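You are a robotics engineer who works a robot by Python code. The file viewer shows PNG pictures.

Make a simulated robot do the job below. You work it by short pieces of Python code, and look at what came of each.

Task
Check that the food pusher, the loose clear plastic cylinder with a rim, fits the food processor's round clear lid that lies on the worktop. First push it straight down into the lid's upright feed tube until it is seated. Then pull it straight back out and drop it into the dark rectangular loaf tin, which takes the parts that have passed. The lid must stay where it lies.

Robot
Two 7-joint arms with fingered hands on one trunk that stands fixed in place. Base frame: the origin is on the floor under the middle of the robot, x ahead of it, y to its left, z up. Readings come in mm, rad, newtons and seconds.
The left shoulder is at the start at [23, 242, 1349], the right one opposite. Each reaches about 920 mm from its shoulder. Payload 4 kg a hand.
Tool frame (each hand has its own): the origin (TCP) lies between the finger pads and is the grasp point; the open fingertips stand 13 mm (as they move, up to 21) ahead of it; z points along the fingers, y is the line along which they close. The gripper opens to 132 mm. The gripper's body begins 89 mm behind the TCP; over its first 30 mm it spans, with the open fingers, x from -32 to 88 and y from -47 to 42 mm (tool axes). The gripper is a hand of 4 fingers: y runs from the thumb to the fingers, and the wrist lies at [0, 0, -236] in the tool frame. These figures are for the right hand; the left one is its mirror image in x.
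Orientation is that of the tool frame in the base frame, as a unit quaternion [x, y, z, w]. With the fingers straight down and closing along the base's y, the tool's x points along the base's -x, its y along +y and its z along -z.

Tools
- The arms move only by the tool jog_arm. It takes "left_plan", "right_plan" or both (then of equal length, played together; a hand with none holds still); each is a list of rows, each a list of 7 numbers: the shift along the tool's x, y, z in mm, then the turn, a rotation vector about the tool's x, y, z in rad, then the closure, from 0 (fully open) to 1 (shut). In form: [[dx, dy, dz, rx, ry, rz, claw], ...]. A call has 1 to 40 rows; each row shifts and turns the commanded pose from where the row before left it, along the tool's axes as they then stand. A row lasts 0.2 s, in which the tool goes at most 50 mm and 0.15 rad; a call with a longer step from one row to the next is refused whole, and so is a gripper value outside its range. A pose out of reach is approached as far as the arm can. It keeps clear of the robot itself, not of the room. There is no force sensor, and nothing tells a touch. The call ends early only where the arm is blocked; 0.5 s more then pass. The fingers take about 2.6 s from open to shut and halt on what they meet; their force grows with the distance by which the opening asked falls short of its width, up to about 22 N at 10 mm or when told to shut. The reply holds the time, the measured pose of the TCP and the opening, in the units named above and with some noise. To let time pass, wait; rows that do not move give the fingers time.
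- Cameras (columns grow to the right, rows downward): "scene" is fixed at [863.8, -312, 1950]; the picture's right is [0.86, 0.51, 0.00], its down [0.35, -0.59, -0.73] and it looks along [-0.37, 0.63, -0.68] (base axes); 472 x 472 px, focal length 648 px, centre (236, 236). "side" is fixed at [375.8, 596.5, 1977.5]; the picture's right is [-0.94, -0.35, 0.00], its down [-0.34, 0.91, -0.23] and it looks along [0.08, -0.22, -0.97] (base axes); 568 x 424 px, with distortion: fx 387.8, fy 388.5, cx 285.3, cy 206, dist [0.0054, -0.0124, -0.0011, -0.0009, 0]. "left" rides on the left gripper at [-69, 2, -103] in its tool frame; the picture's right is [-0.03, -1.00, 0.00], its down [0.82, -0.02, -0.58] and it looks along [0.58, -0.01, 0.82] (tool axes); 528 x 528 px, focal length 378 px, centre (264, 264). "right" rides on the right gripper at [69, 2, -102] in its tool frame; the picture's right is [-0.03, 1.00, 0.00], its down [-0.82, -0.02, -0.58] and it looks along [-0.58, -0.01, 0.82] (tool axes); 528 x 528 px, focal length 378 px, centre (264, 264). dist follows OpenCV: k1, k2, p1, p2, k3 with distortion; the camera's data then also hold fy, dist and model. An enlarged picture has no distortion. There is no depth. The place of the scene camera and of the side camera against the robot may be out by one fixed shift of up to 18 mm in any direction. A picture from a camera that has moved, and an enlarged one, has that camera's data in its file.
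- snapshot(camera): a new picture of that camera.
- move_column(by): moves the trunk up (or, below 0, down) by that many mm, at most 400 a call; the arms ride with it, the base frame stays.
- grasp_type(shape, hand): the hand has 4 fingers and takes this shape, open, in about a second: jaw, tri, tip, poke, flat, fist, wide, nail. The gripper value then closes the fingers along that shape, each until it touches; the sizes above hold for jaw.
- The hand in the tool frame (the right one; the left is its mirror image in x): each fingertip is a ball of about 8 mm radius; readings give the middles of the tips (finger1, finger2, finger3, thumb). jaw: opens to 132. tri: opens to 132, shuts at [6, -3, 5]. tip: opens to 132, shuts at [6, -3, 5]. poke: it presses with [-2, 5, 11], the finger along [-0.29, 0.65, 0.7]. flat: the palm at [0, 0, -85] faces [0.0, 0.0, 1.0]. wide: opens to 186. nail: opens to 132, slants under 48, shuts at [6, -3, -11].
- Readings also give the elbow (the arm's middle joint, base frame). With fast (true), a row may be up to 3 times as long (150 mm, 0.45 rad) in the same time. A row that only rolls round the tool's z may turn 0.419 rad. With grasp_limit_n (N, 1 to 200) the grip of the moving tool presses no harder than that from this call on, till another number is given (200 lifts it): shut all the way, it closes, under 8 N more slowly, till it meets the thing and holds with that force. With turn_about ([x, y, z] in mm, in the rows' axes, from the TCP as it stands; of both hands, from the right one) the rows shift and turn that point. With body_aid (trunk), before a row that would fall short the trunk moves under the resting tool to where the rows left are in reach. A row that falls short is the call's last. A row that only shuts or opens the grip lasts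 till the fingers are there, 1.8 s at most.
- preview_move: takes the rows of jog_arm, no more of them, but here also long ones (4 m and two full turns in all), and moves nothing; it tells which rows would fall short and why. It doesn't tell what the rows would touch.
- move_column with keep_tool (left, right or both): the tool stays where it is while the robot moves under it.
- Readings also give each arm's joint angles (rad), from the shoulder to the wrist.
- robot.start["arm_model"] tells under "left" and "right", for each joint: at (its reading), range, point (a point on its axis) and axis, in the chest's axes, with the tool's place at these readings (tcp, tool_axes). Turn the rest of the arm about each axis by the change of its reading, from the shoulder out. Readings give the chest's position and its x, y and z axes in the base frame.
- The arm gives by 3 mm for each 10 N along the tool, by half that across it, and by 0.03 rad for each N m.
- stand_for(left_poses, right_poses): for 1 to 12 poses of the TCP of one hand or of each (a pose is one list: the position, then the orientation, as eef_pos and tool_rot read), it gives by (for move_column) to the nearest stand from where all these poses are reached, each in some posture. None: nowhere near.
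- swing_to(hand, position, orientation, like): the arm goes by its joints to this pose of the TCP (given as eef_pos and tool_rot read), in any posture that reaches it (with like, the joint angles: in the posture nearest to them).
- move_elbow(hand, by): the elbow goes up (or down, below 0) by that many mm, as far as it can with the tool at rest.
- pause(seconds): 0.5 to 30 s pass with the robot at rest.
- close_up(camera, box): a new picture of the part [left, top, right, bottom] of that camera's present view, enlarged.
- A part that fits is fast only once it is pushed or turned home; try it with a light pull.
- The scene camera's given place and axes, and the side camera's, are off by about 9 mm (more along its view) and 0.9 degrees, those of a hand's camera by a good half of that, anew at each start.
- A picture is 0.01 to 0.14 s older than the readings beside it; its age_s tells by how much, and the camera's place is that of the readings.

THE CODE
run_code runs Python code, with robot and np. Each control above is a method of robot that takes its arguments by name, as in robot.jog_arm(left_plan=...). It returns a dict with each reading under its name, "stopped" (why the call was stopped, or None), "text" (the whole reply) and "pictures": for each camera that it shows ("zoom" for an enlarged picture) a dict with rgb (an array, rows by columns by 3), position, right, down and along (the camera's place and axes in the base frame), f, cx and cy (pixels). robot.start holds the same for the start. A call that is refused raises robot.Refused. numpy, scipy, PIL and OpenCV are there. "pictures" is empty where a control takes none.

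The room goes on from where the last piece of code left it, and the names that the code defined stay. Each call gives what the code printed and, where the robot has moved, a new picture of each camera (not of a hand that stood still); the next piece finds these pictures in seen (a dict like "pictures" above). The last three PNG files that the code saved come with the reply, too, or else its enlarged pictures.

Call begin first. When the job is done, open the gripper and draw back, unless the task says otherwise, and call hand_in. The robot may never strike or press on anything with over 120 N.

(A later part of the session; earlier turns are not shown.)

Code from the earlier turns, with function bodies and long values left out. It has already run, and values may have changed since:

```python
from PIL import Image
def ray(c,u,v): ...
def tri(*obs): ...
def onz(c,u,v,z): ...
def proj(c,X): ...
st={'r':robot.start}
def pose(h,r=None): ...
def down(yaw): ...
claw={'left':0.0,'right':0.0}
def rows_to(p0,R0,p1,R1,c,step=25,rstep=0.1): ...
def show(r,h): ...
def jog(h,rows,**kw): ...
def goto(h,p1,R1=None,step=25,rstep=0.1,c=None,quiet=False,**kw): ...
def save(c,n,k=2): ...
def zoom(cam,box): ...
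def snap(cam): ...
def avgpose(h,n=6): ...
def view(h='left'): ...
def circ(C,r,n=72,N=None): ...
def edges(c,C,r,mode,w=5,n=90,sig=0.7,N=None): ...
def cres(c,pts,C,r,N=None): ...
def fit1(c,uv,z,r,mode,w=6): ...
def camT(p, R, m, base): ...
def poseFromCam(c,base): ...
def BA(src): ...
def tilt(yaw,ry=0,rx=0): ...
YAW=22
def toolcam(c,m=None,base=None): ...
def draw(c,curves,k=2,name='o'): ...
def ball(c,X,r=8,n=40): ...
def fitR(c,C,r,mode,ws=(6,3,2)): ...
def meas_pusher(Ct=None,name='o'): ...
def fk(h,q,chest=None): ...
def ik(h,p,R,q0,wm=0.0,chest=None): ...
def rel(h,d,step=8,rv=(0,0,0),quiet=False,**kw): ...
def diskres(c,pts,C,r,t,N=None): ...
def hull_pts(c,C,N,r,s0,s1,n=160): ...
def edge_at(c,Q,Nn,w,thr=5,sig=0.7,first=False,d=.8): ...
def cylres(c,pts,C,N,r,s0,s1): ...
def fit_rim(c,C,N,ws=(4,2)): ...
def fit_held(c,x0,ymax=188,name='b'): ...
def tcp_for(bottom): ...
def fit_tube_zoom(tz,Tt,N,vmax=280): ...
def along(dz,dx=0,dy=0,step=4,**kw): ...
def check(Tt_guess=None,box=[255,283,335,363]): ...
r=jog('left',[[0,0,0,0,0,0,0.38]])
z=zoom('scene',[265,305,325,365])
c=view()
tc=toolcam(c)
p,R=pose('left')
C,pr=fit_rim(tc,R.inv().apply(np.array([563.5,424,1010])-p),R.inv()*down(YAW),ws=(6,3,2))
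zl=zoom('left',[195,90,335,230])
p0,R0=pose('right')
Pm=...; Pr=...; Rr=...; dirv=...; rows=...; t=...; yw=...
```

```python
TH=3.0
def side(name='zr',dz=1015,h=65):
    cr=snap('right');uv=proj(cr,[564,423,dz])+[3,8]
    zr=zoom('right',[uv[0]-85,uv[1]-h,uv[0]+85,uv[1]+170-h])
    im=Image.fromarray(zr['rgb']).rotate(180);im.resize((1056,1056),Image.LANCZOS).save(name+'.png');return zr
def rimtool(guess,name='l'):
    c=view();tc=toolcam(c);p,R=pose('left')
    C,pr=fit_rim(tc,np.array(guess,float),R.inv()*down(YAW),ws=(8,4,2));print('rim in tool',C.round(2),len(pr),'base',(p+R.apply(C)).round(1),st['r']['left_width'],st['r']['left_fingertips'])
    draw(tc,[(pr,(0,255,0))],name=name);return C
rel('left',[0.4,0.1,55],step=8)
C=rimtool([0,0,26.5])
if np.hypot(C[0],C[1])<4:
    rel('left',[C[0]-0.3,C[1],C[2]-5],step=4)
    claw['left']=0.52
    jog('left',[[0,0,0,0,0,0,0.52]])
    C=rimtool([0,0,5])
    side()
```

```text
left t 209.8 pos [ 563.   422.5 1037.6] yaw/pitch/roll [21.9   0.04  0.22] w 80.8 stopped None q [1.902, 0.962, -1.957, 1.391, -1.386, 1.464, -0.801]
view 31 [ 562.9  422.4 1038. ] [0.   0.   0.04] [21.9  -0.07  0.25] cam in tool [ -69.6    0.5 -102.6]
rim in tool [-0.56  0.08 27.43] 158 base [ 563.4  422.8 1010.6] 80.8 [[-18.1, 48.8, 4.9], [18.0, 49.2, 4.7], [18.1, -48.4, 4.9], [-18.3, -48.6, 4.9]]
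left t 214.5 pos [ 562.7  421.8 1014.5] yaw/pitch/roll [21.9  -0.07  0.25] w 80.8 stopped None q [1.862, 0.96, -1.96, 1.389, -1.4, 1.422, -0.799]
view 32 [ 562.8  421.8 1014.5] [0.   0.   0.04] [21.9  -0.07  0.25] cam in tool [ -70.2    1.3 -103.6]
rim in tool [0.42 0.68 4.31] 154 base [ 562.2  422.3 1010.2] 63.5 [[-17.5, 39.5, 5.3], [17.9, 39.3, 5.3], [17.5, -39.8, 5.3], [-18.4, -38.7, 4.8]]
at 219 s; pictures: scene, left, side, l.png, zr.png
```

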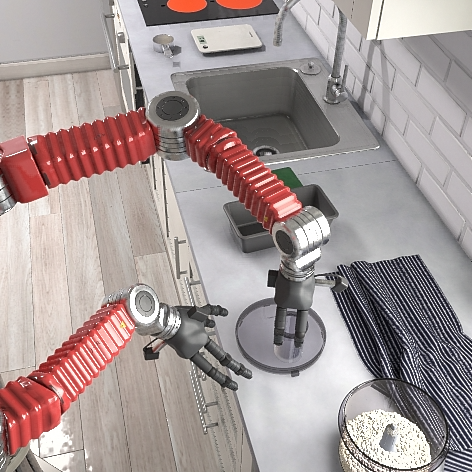

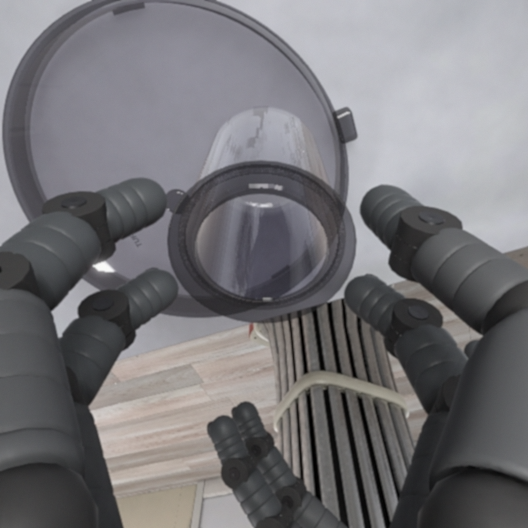

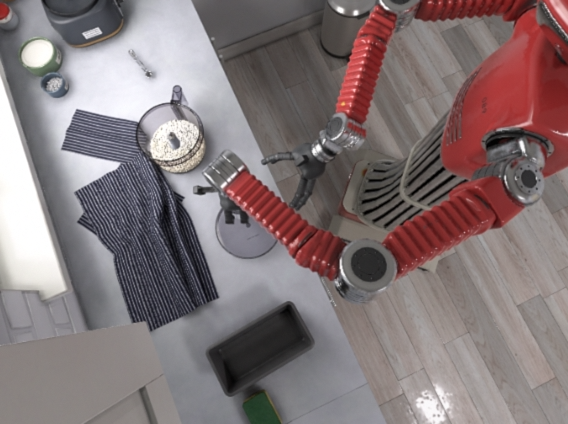

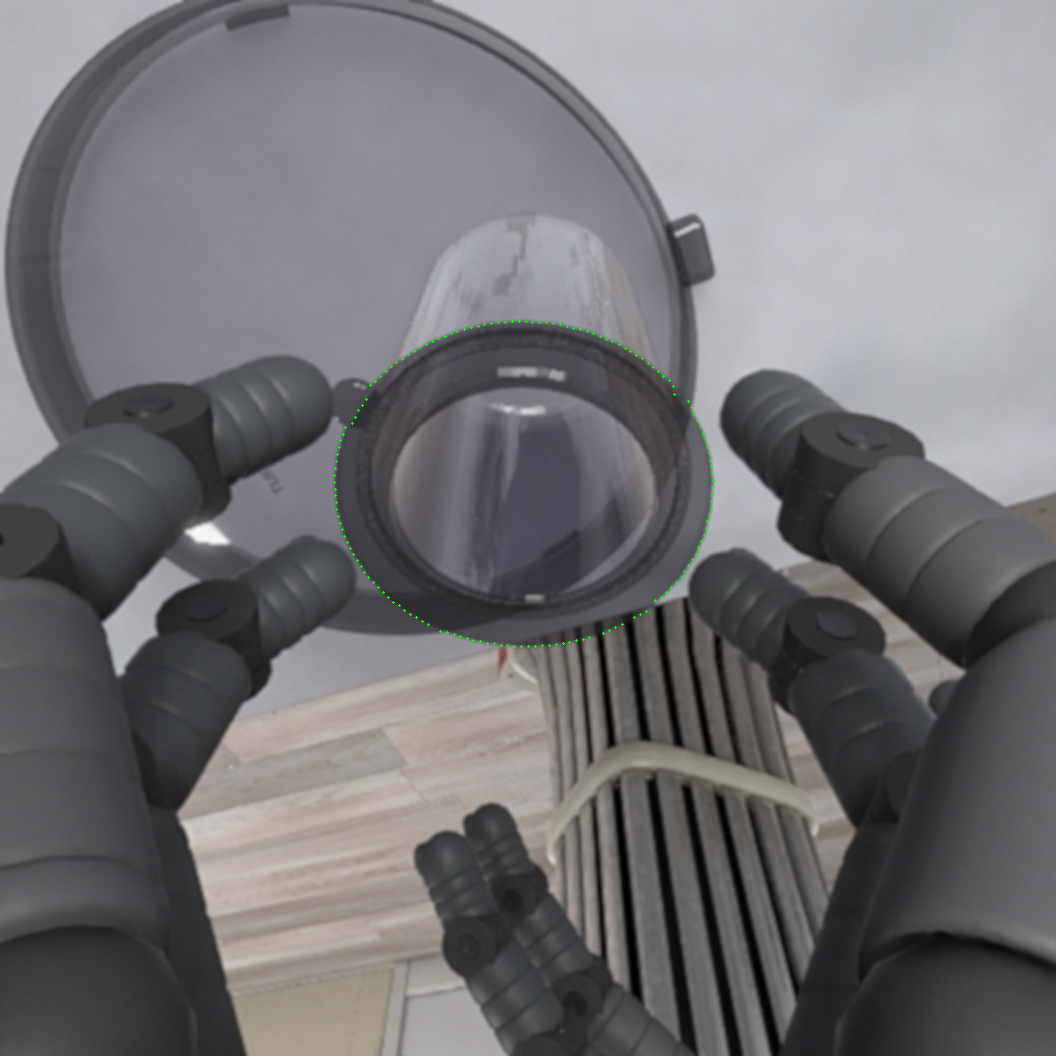

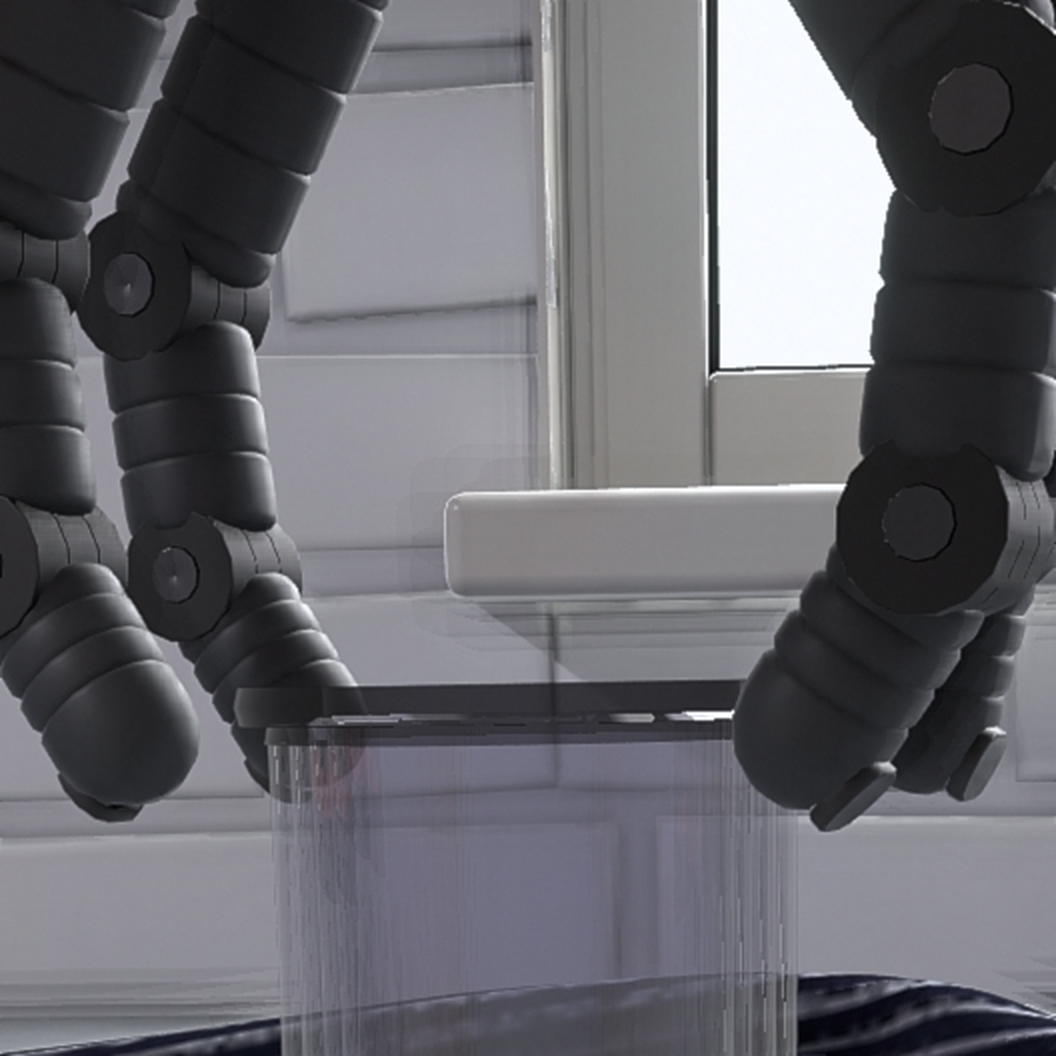

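```python
rel('left',[-0.3,0.6,-2.0])
side('zr0')
claw['left']=0.605
r=jog('left',[[0,0,0,0,0,0,0.605]]*3,grasp_limit_n=12);print(r['left_width'],r['left_fingertips'])
C=rimtool([0,0,6])
side()
```

```text
left t 219.3 pos [ 563.8  424.6 1016.2] yaw/pitch/roll [21.9  -0.07  0.25] w 63.5 stopped None q [1.864, 0.96, -1.958, 1.386, -1.4, 1.428, -0.803]
52.6 [[-18.0, 33.5, 5.3], [18.2, 33.7, 4.4], [18.6, -33.6, 6.1], [-17.8, -34.1, 5.3]]
view 33 [ 563.8  424.5 1016.1] [0. 0. 0.] [21.9  -0.07  0.25] cam in tool [ -70.5   -0.6 -102.8]
rim in tool [1.95 0.34 6.42] 144 base [ 561.9  424.1 1009.7] 52.8 [[-18.0, 33.5, 5.3], [18.2, 33.7, 4.4], [18.6, -33.6, 6.1], [-17.8, -34.1, 5.3]]
at 224 s; pictures: scene, left, side, zr0.png, l.png, zr.png
```

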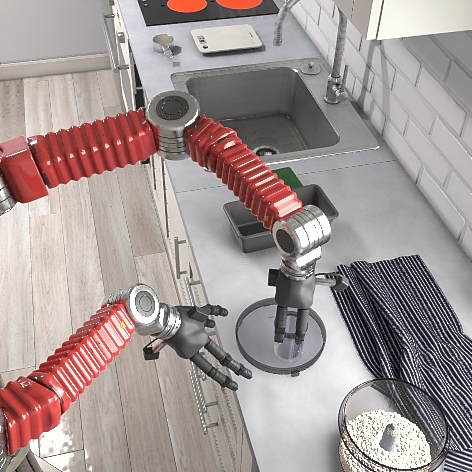

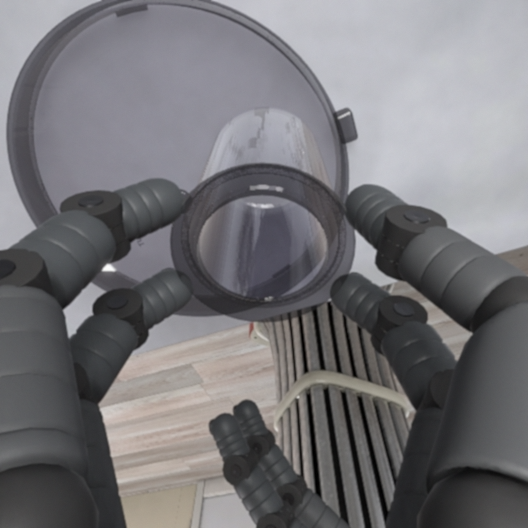

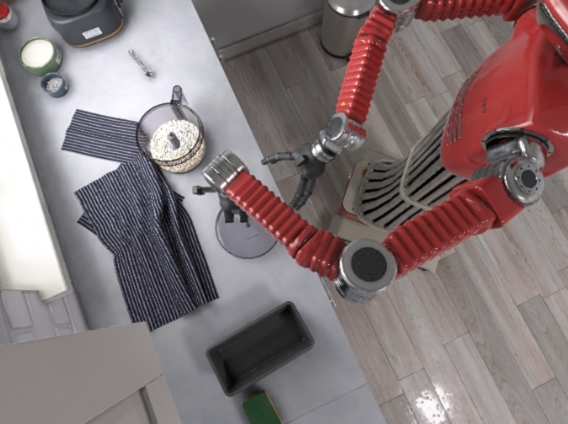

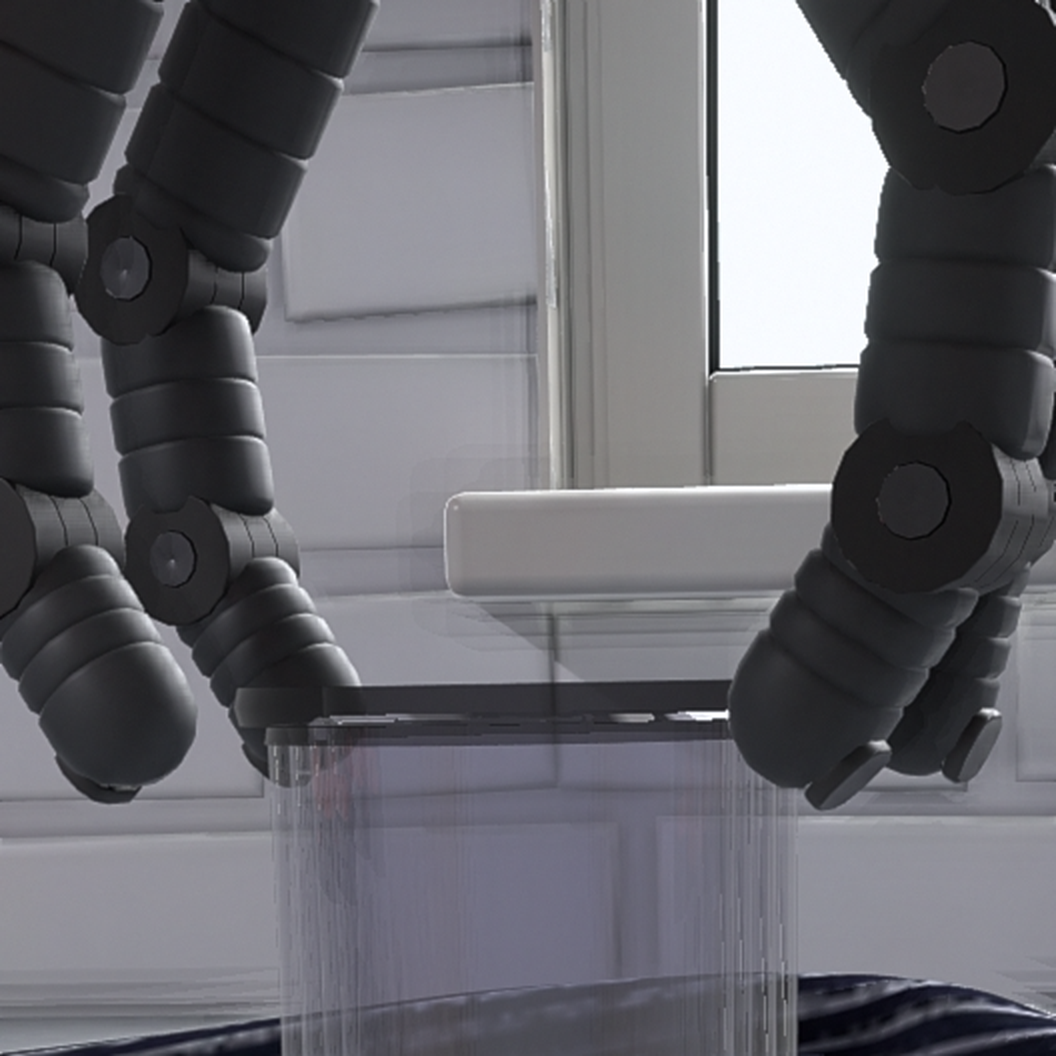

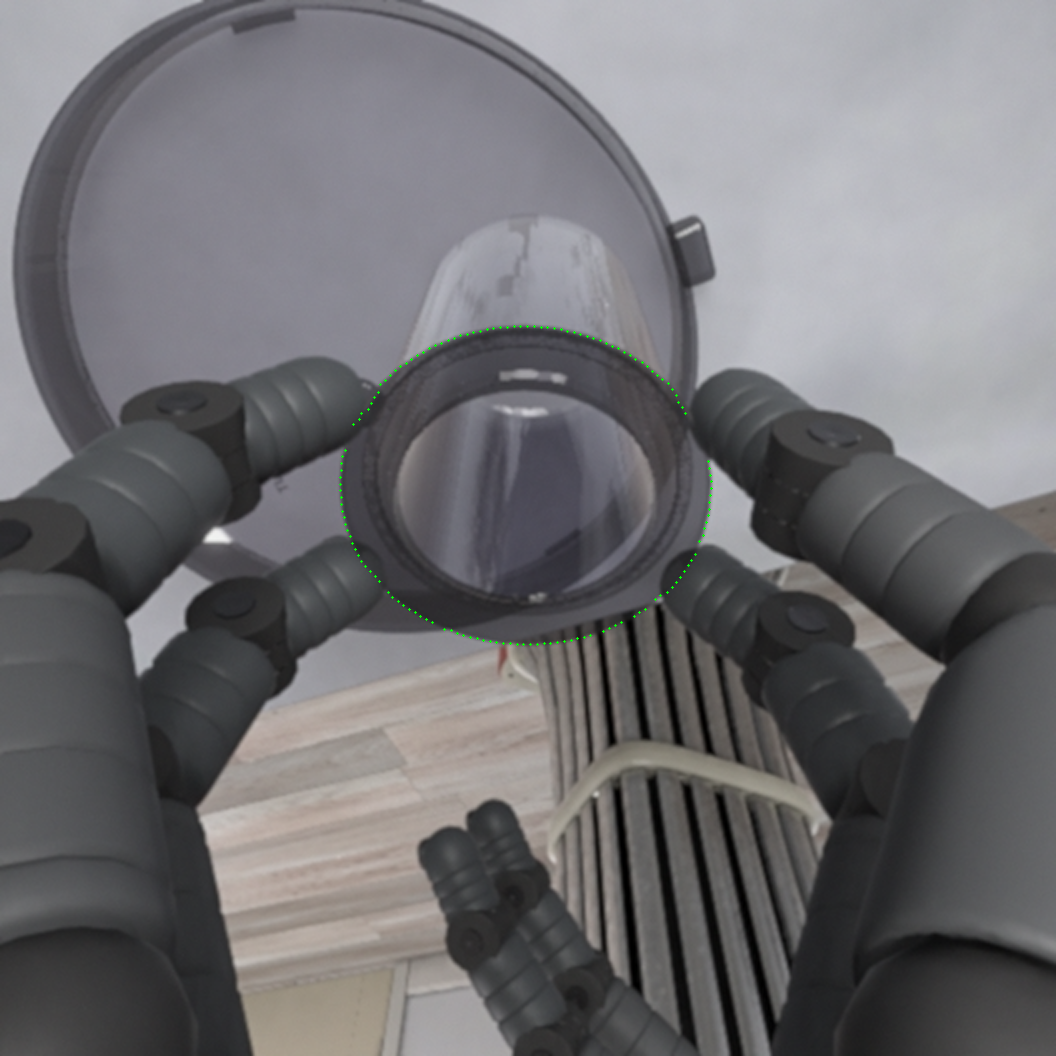

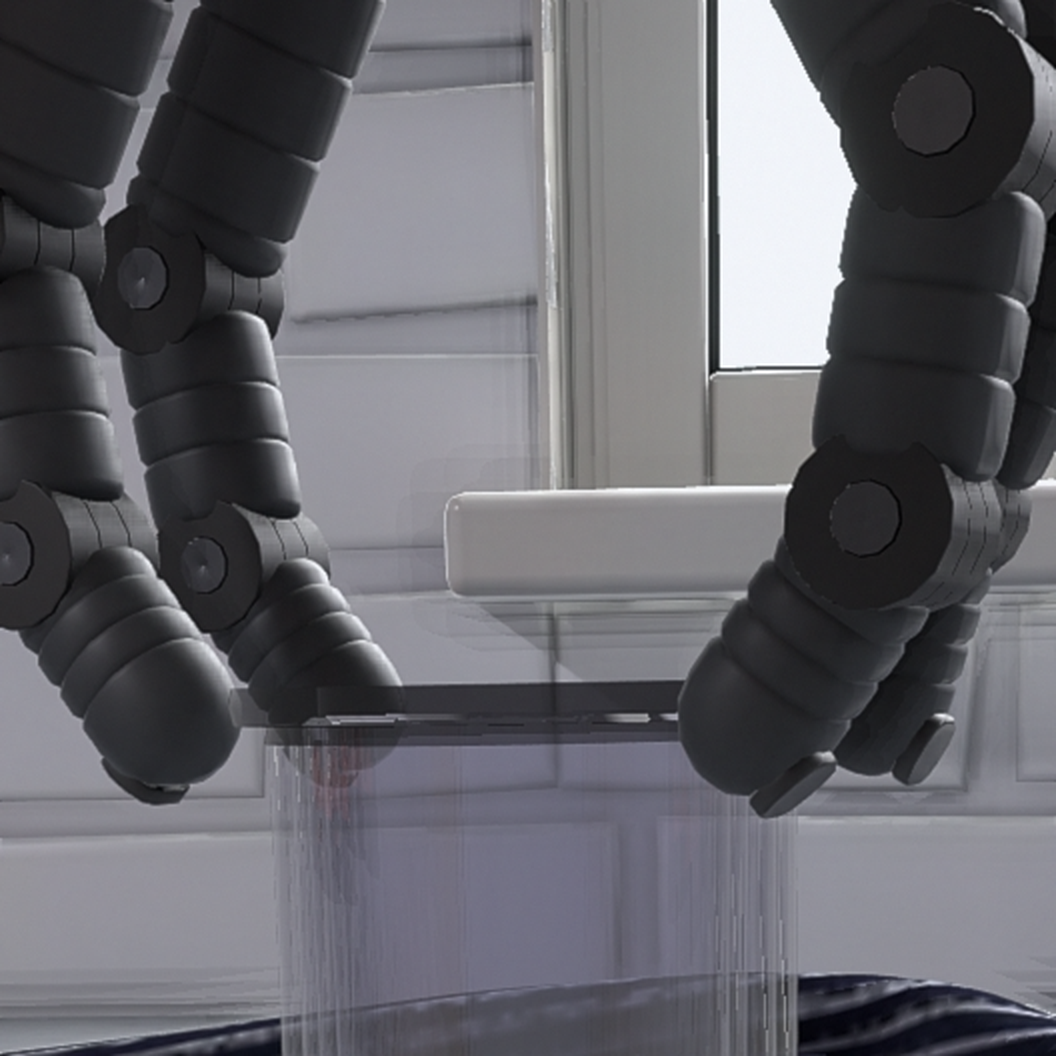

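```python
rel('left',[0,0,-5],step=1.25)
C=rimtool([1,0,6])
side()
z=zoom('scene',[230,290,330,390]);save(z,'z')
```

```text
left t 224.6 pos [ 564.6  423.6 1020.7] yaw/pitch/roll [21.9  -0.07  0.25] w 52.7 stopped None q [1.871, 0.963, -1.955, 1.389, -1.398, 1.436, -0.803]
view 34 [ 564.6  423.7 1020.6] [0.   0.   0.04] [21.9  -0.07  0.25] cam in tool [ -68.5    1.6 -103.5]
rim in tool [ 1.64  0.28 11.33] 137 base [ 563.   423.4 1009.3] 52.7 [[-18.0, 33.5, 5.3], [18.2, 33.7, 4.4], [18.6, -33.6, 6.1], [-17.8, -34.1, 5.3]]
at 228 s; pictures: scene, left, side, l.png, zr.png, z.png
```

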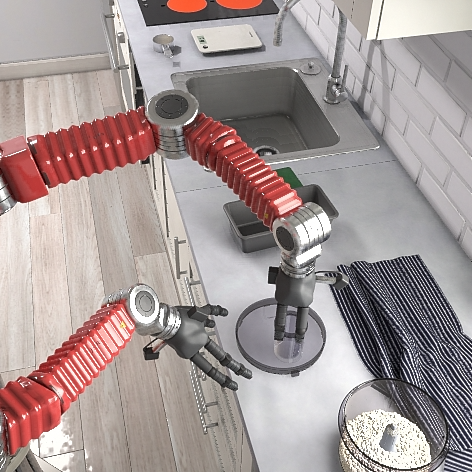

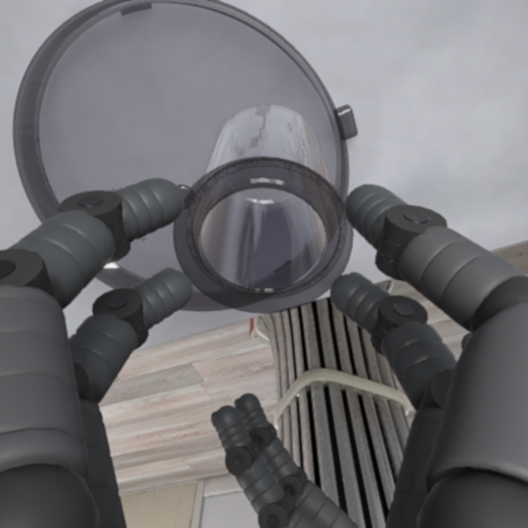

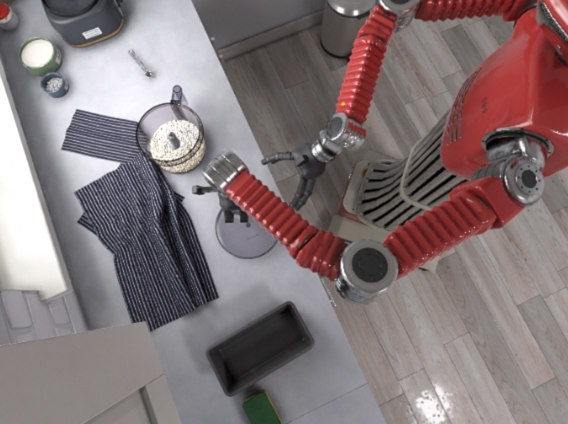

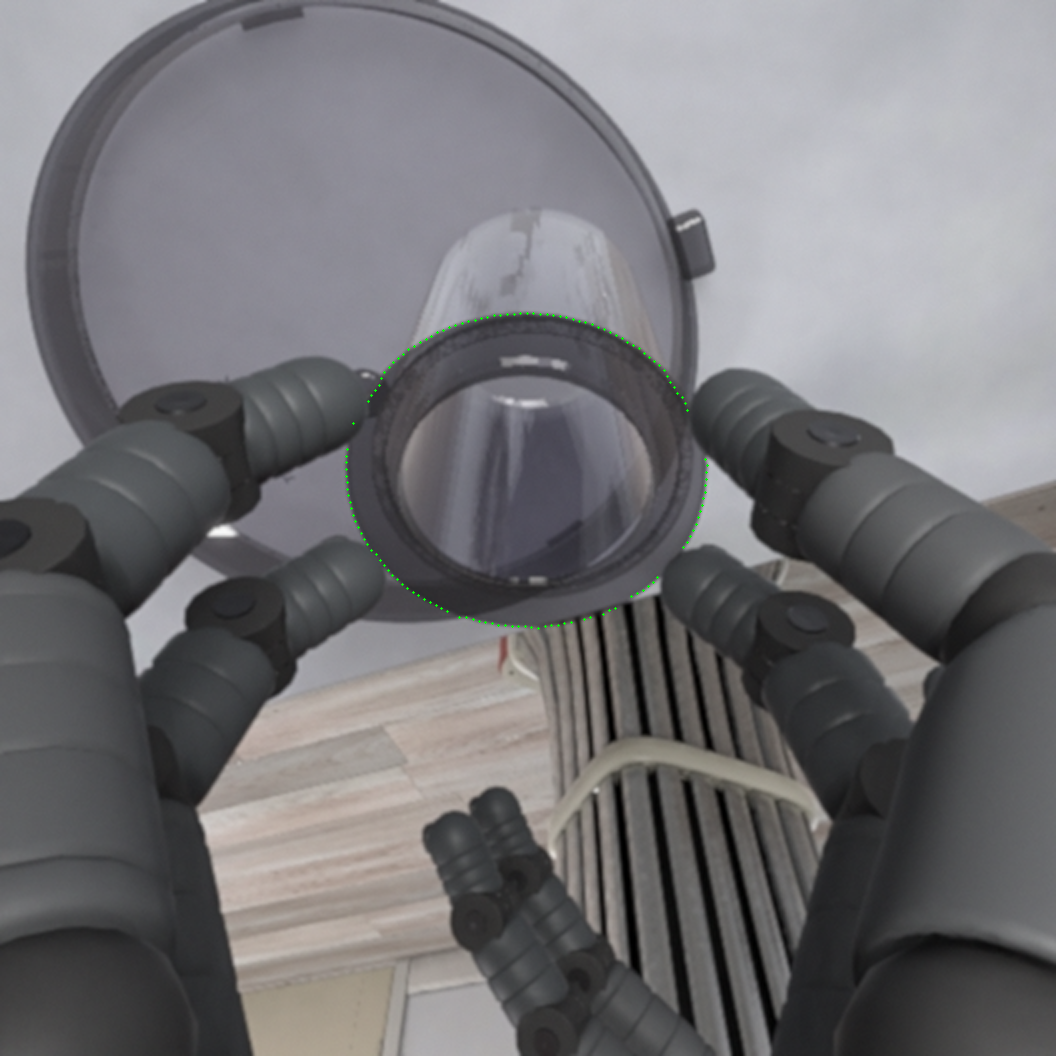

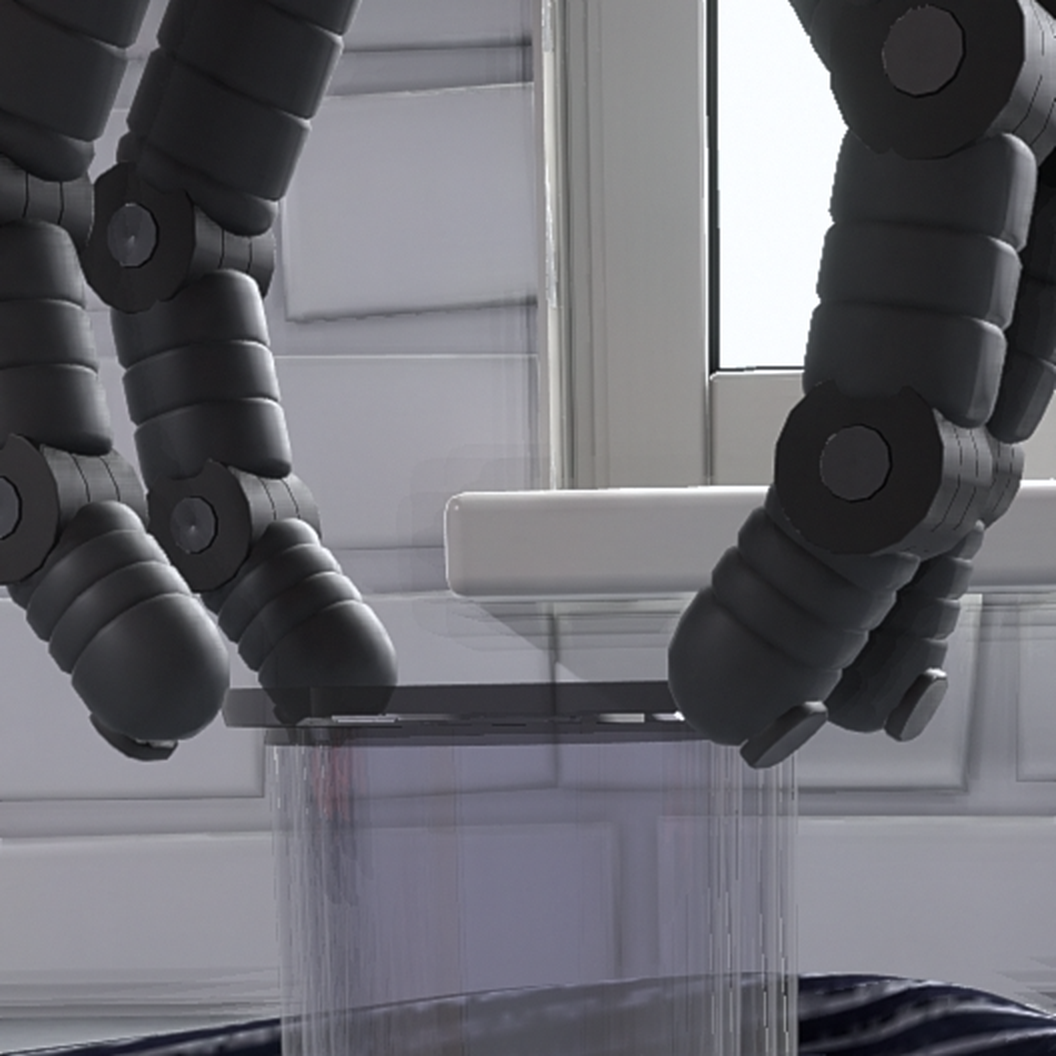

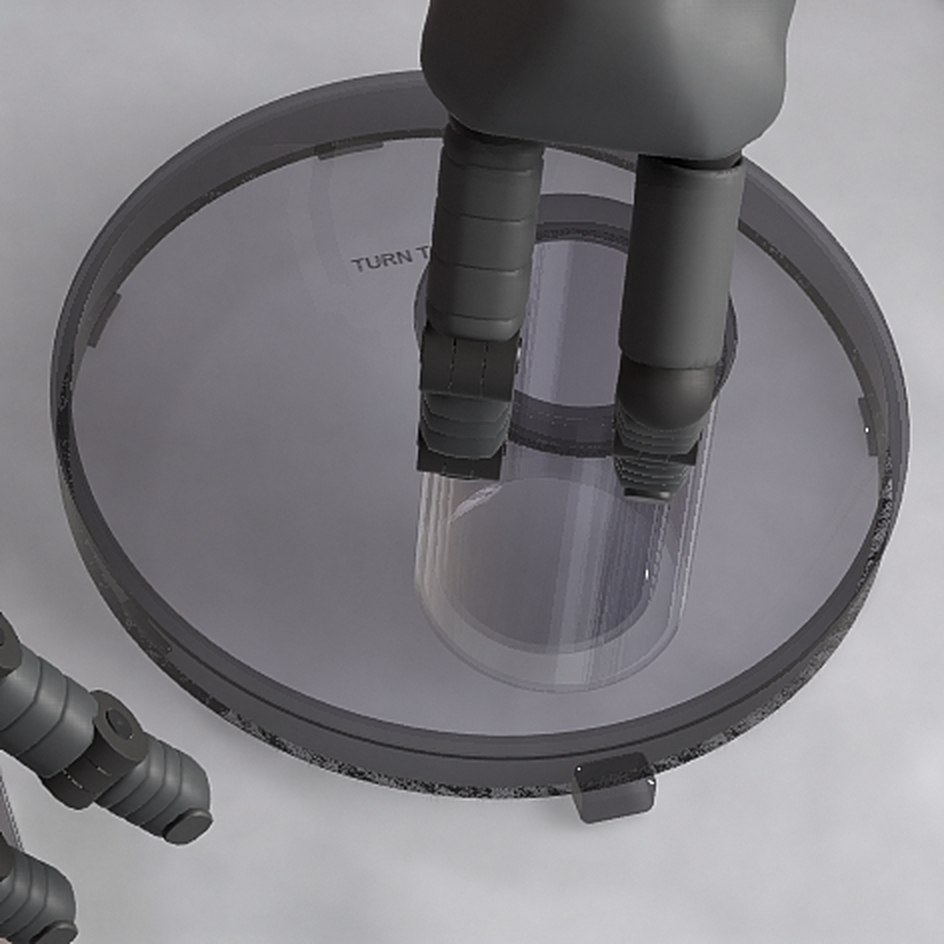

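```python
claw['left']=0.53
jog('left',[[0,0,0,0,0,0,0.53]])
rel('left',[0.5,0,5.3],step=2)
side('zr0')
claw['left']=0.637
r=jog('left',[[0,0,0,0,0,0,0.637]]*3,grasp_limit_n=14);print(r['left_width'],r['left_fingertips'])
C=rimtool([1,0,6])
side()
```

```text
left t 229.1 pos [ 563.5  422.6 1015.8] yaw/pitch/roll [21.9  -0.07  0.25] w 61.9 stopped None q [1.862, 0.962, -1.957, 1.389, -1.401, 1.428, -0.799]
48.4 [[-17.9, 31.8, 4.5], [18.4, 30.5, 4.5], [18.2, -31.1, 5.7], [-19.1, -31.9, 4.7]]
view 35 [ 563.6  422.6 1015.9] [0.04 0.04 0.18] [21.9  -0.07  0.25] cam in tool [ -70.1    1.1 -103. ]
rim in tool [1.62 0.36 5.99] 131 base [ 562.   422.3 1009.9] 49.2 [[-18.7, 31.7, 4.9], [18.4, 31.1, 5.5], [18.2, -30.6, 5.5], [-18.4, -32.7, 5.0]]
at 234 s; pictures: scene, left, side, zr0.png, l.png, zr.png
```

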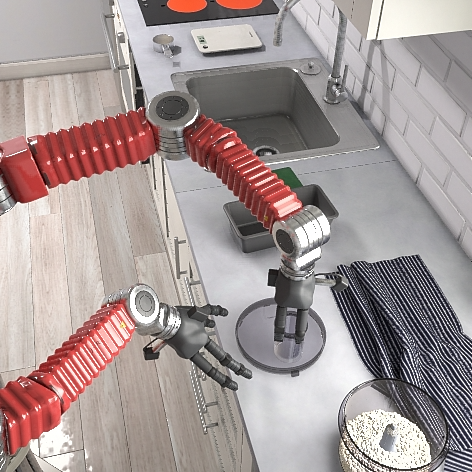

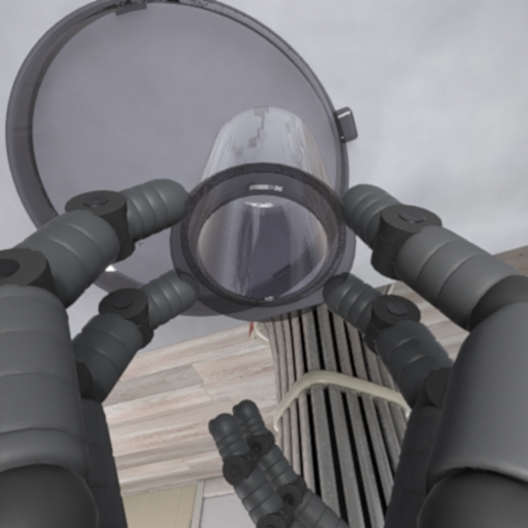

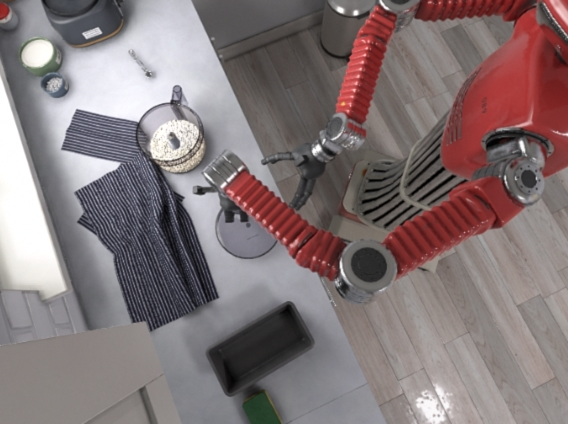

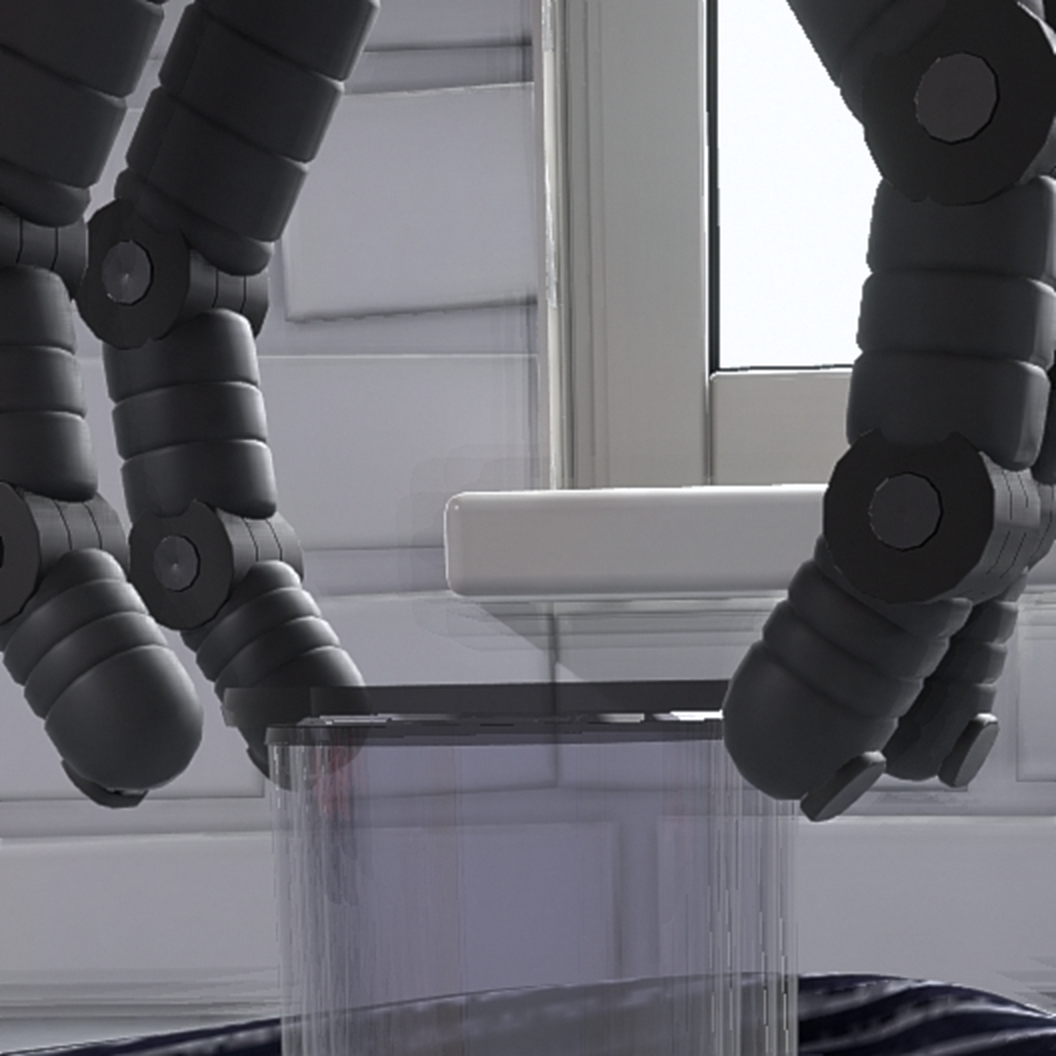

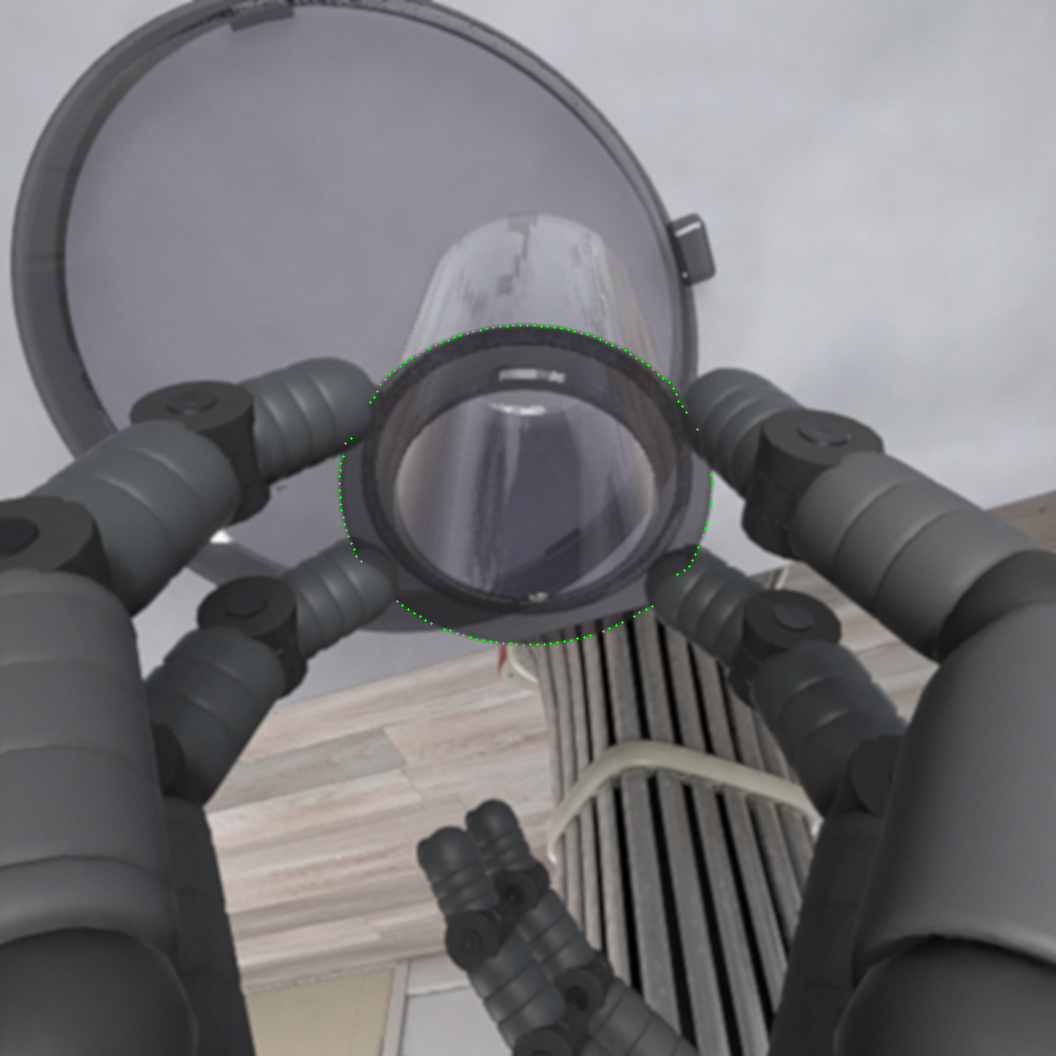

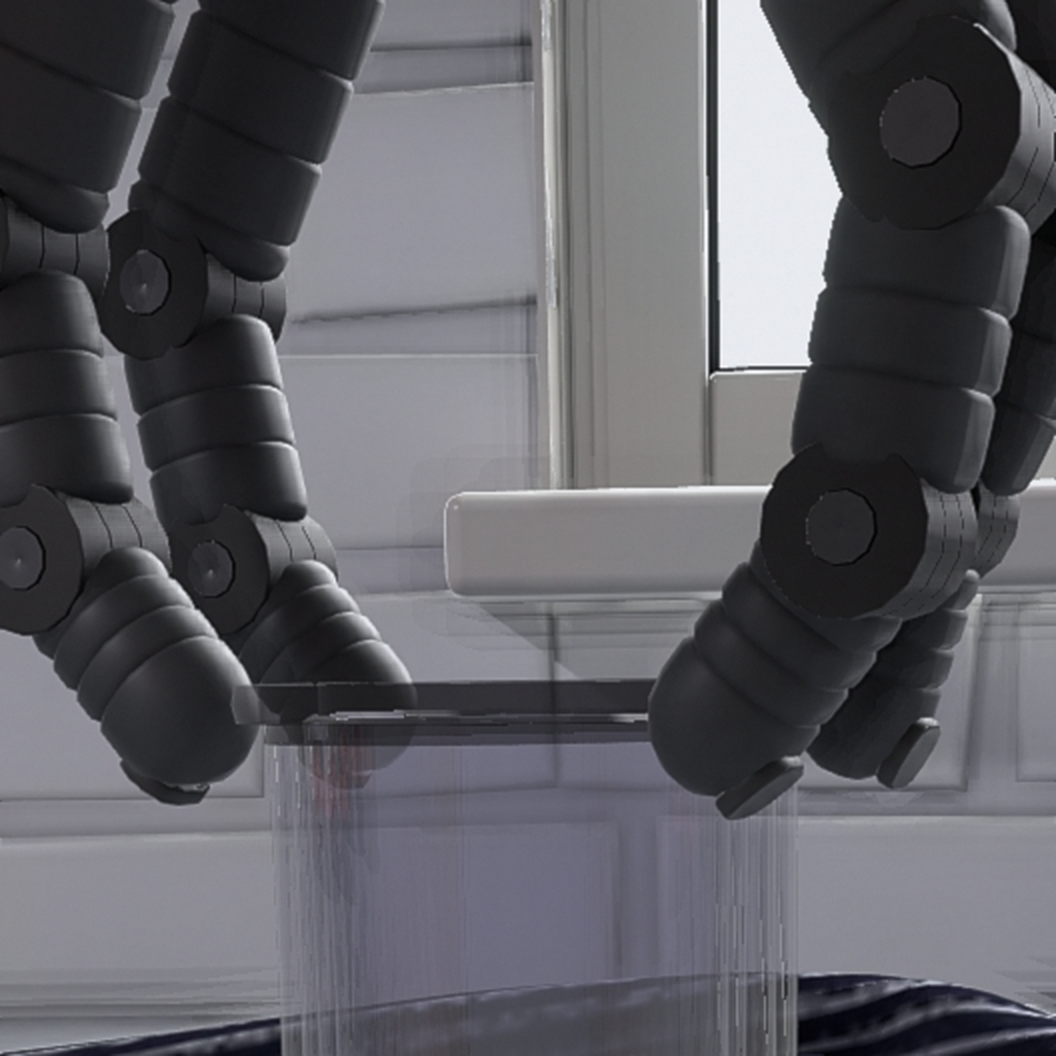

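```python
rel('left',[0,0,-5],step=1.25)
C=rimtool([1,0,6])
side()
```

```text
left t 235.2 pos [ 562.5  424.  1018.8] yaw/pitch/roll [21.9   0.04  0.22] w 48.7 stopped None q [1.866, 0.958, -1.969, 1.388, -1.396, 1.422, -0.801]
view 36 [ 562.4  424.1 1019.2] [0.05 0.04 0.05] [21.9  -0.07  0.25] cam in tool [ -69.9   -0.1 -103.2]
rim in tool [1.53 0.25 6.04] 108 base [ 560.9  423.8 1013.1] 49.4 [[-18.5, 32.2, 5.2], [17.9, 31.4, 4.6], [17.5, -32.0, 4.4], [-18.6, -33.6, 5.1]]
at 238 s; pictures: scene, left, side, l.png, zr.png
```

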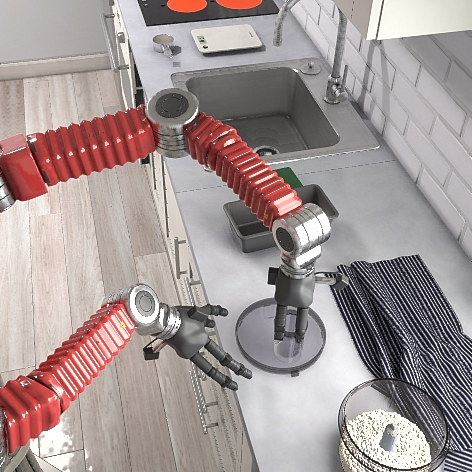

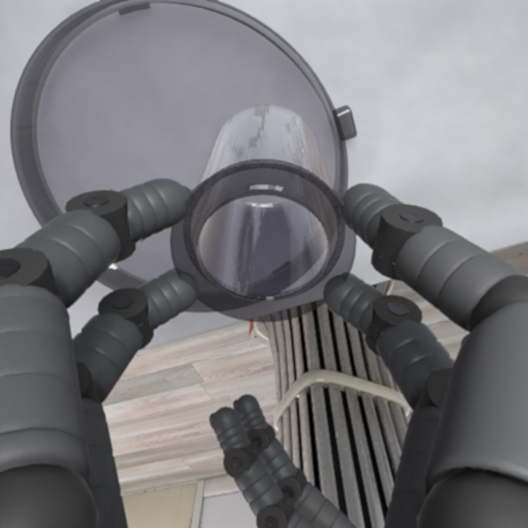

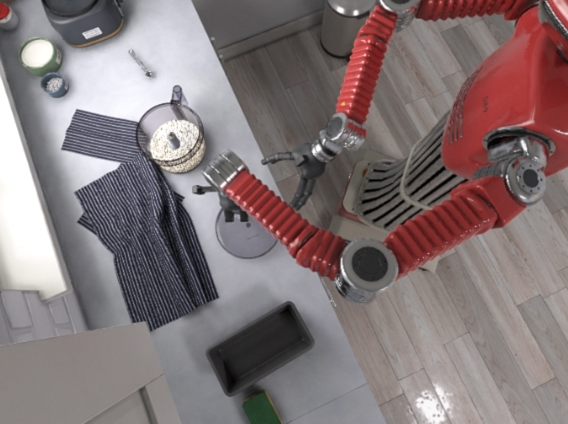

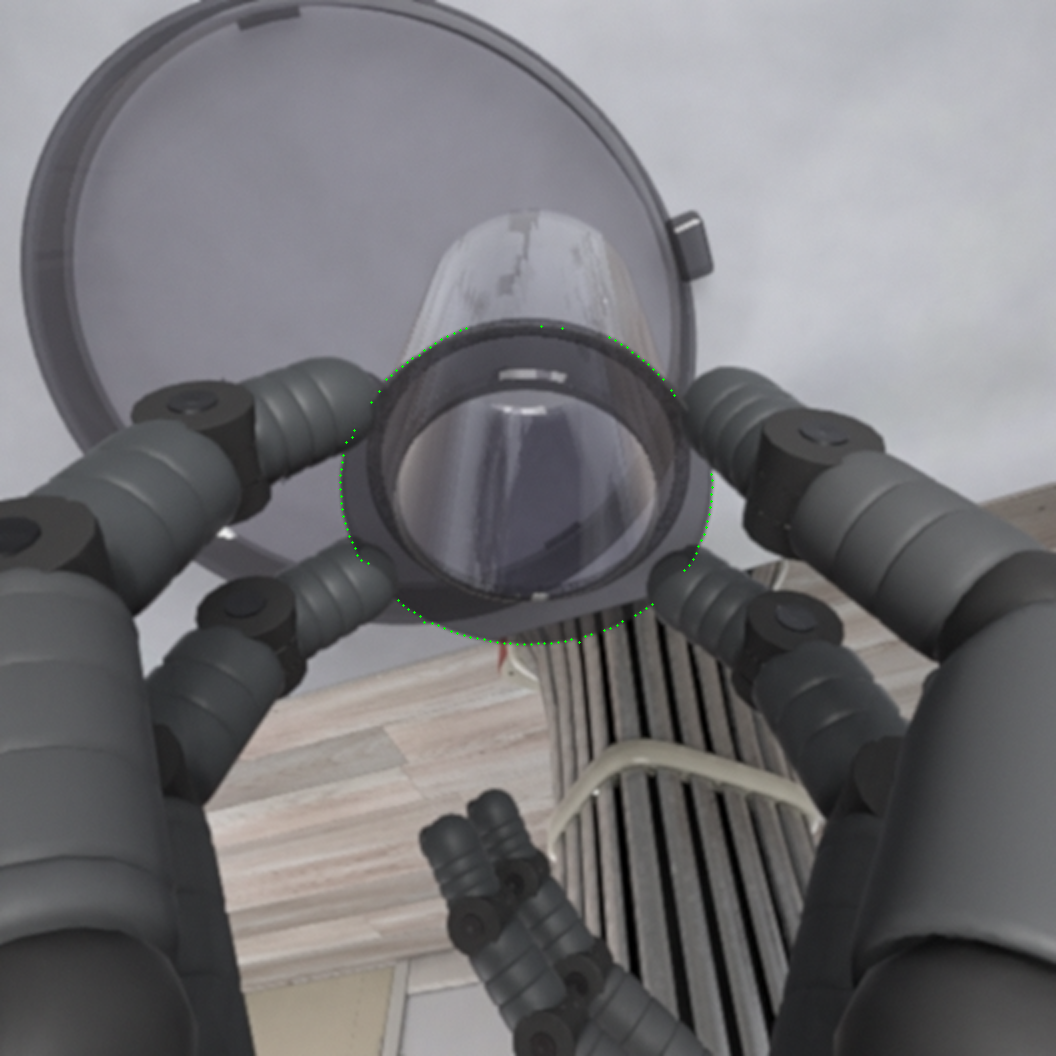

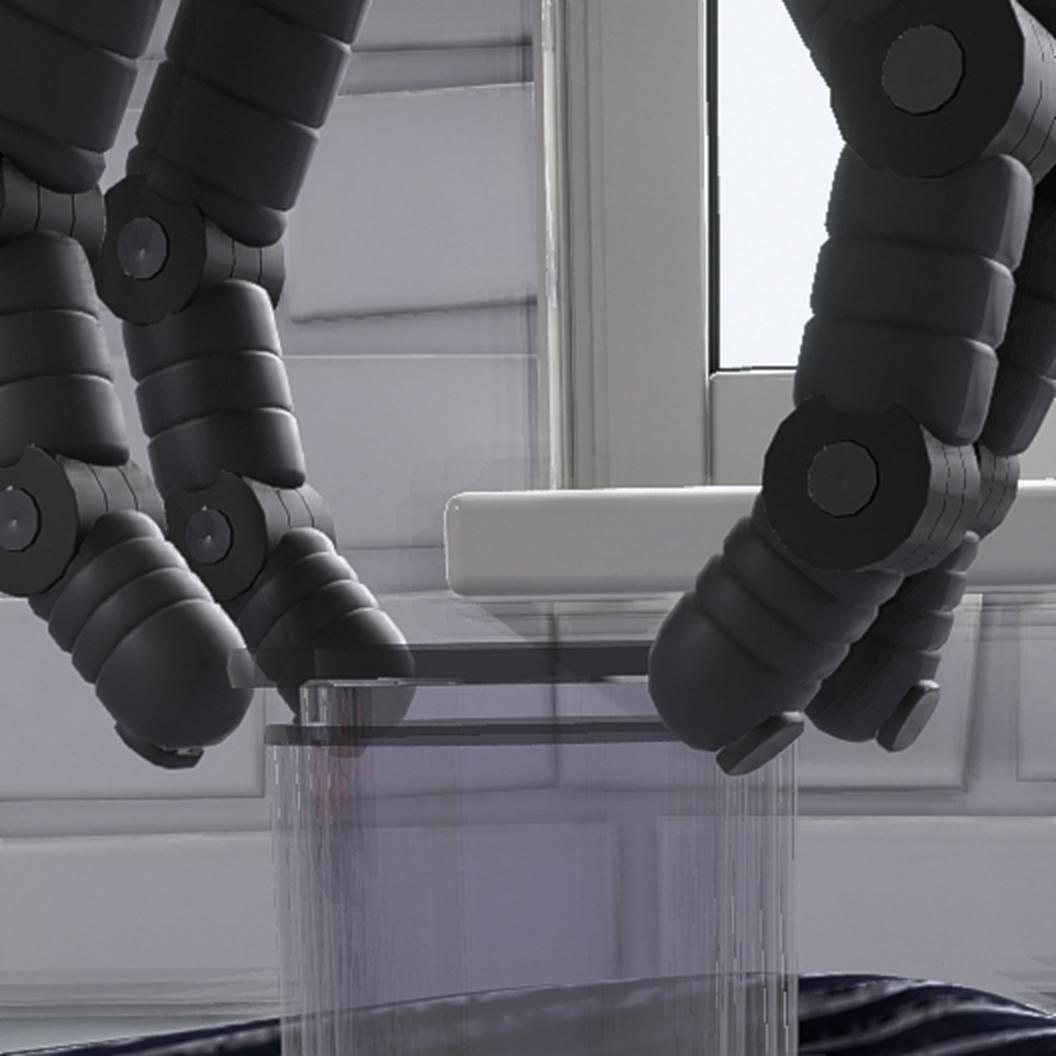

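```python
rel('left',[-0.8,-0.2,-10],step=2)
rel('left',[0,0,-20],step=2.5)
C=rimtool([1.5,0.3,6])
robot.pause(seconds=5)
C=rimtool([1.5,0.3,6])
side(dz=1020,h=85)
z=zoom('scene',[230,280,330,380]);save(z,'z')
```

```text
left t 239.9 pos [ 563.2  423.9 1030.5] yaw/pitch/roll [21.9  -0.07  0.25] w 49.4 stopped None q [1.881, 0.958, -1.96, 1.384, -1.391, 1.443, -0.805]
left t 242.0 pos [ 563.4  423.7 1050.4] yaw/pitch/roll [21.9  -0.07  0.25] w 50.0 stopped None q [1.908, 0.956, -1.944, 1.379, -1.384, 1.484, -0.806]
view 37 [ 563.5  423.6 1050.3] [0. 0. 0.] [21.9  -0.07  0.25] cam in tool [ -70.6    1.  -103. ]
rim in tool [1.94 0.42 6.51] 128 base [ 561.6  423.3 1043.8] 49.7 [[-18.3, 31.3, 4.9], [18.8, 32.1, 5.1], [17.9, -32.2, 4.3], [-18.7, -31.9, 4.7]]
view 38 [ 563.5  423.6 1050.3] [0. 0. 0.] [21.9  -0.07  0.25] cam in tool [ -70.6    1.  -103. ]
rim in tool [1.77 0.19 6.64] 130 base [ 561.8  423.1 1043.7] 48.8 [[-18.3, 31.3, 4.9], [18.2, 32.1, 5.0], [17.9, -32.2, 4.3], [-19.4, -32.9, 5.1]]
at 253 s; pictures: scene, left, side, l.png, zr.png, z.png
```

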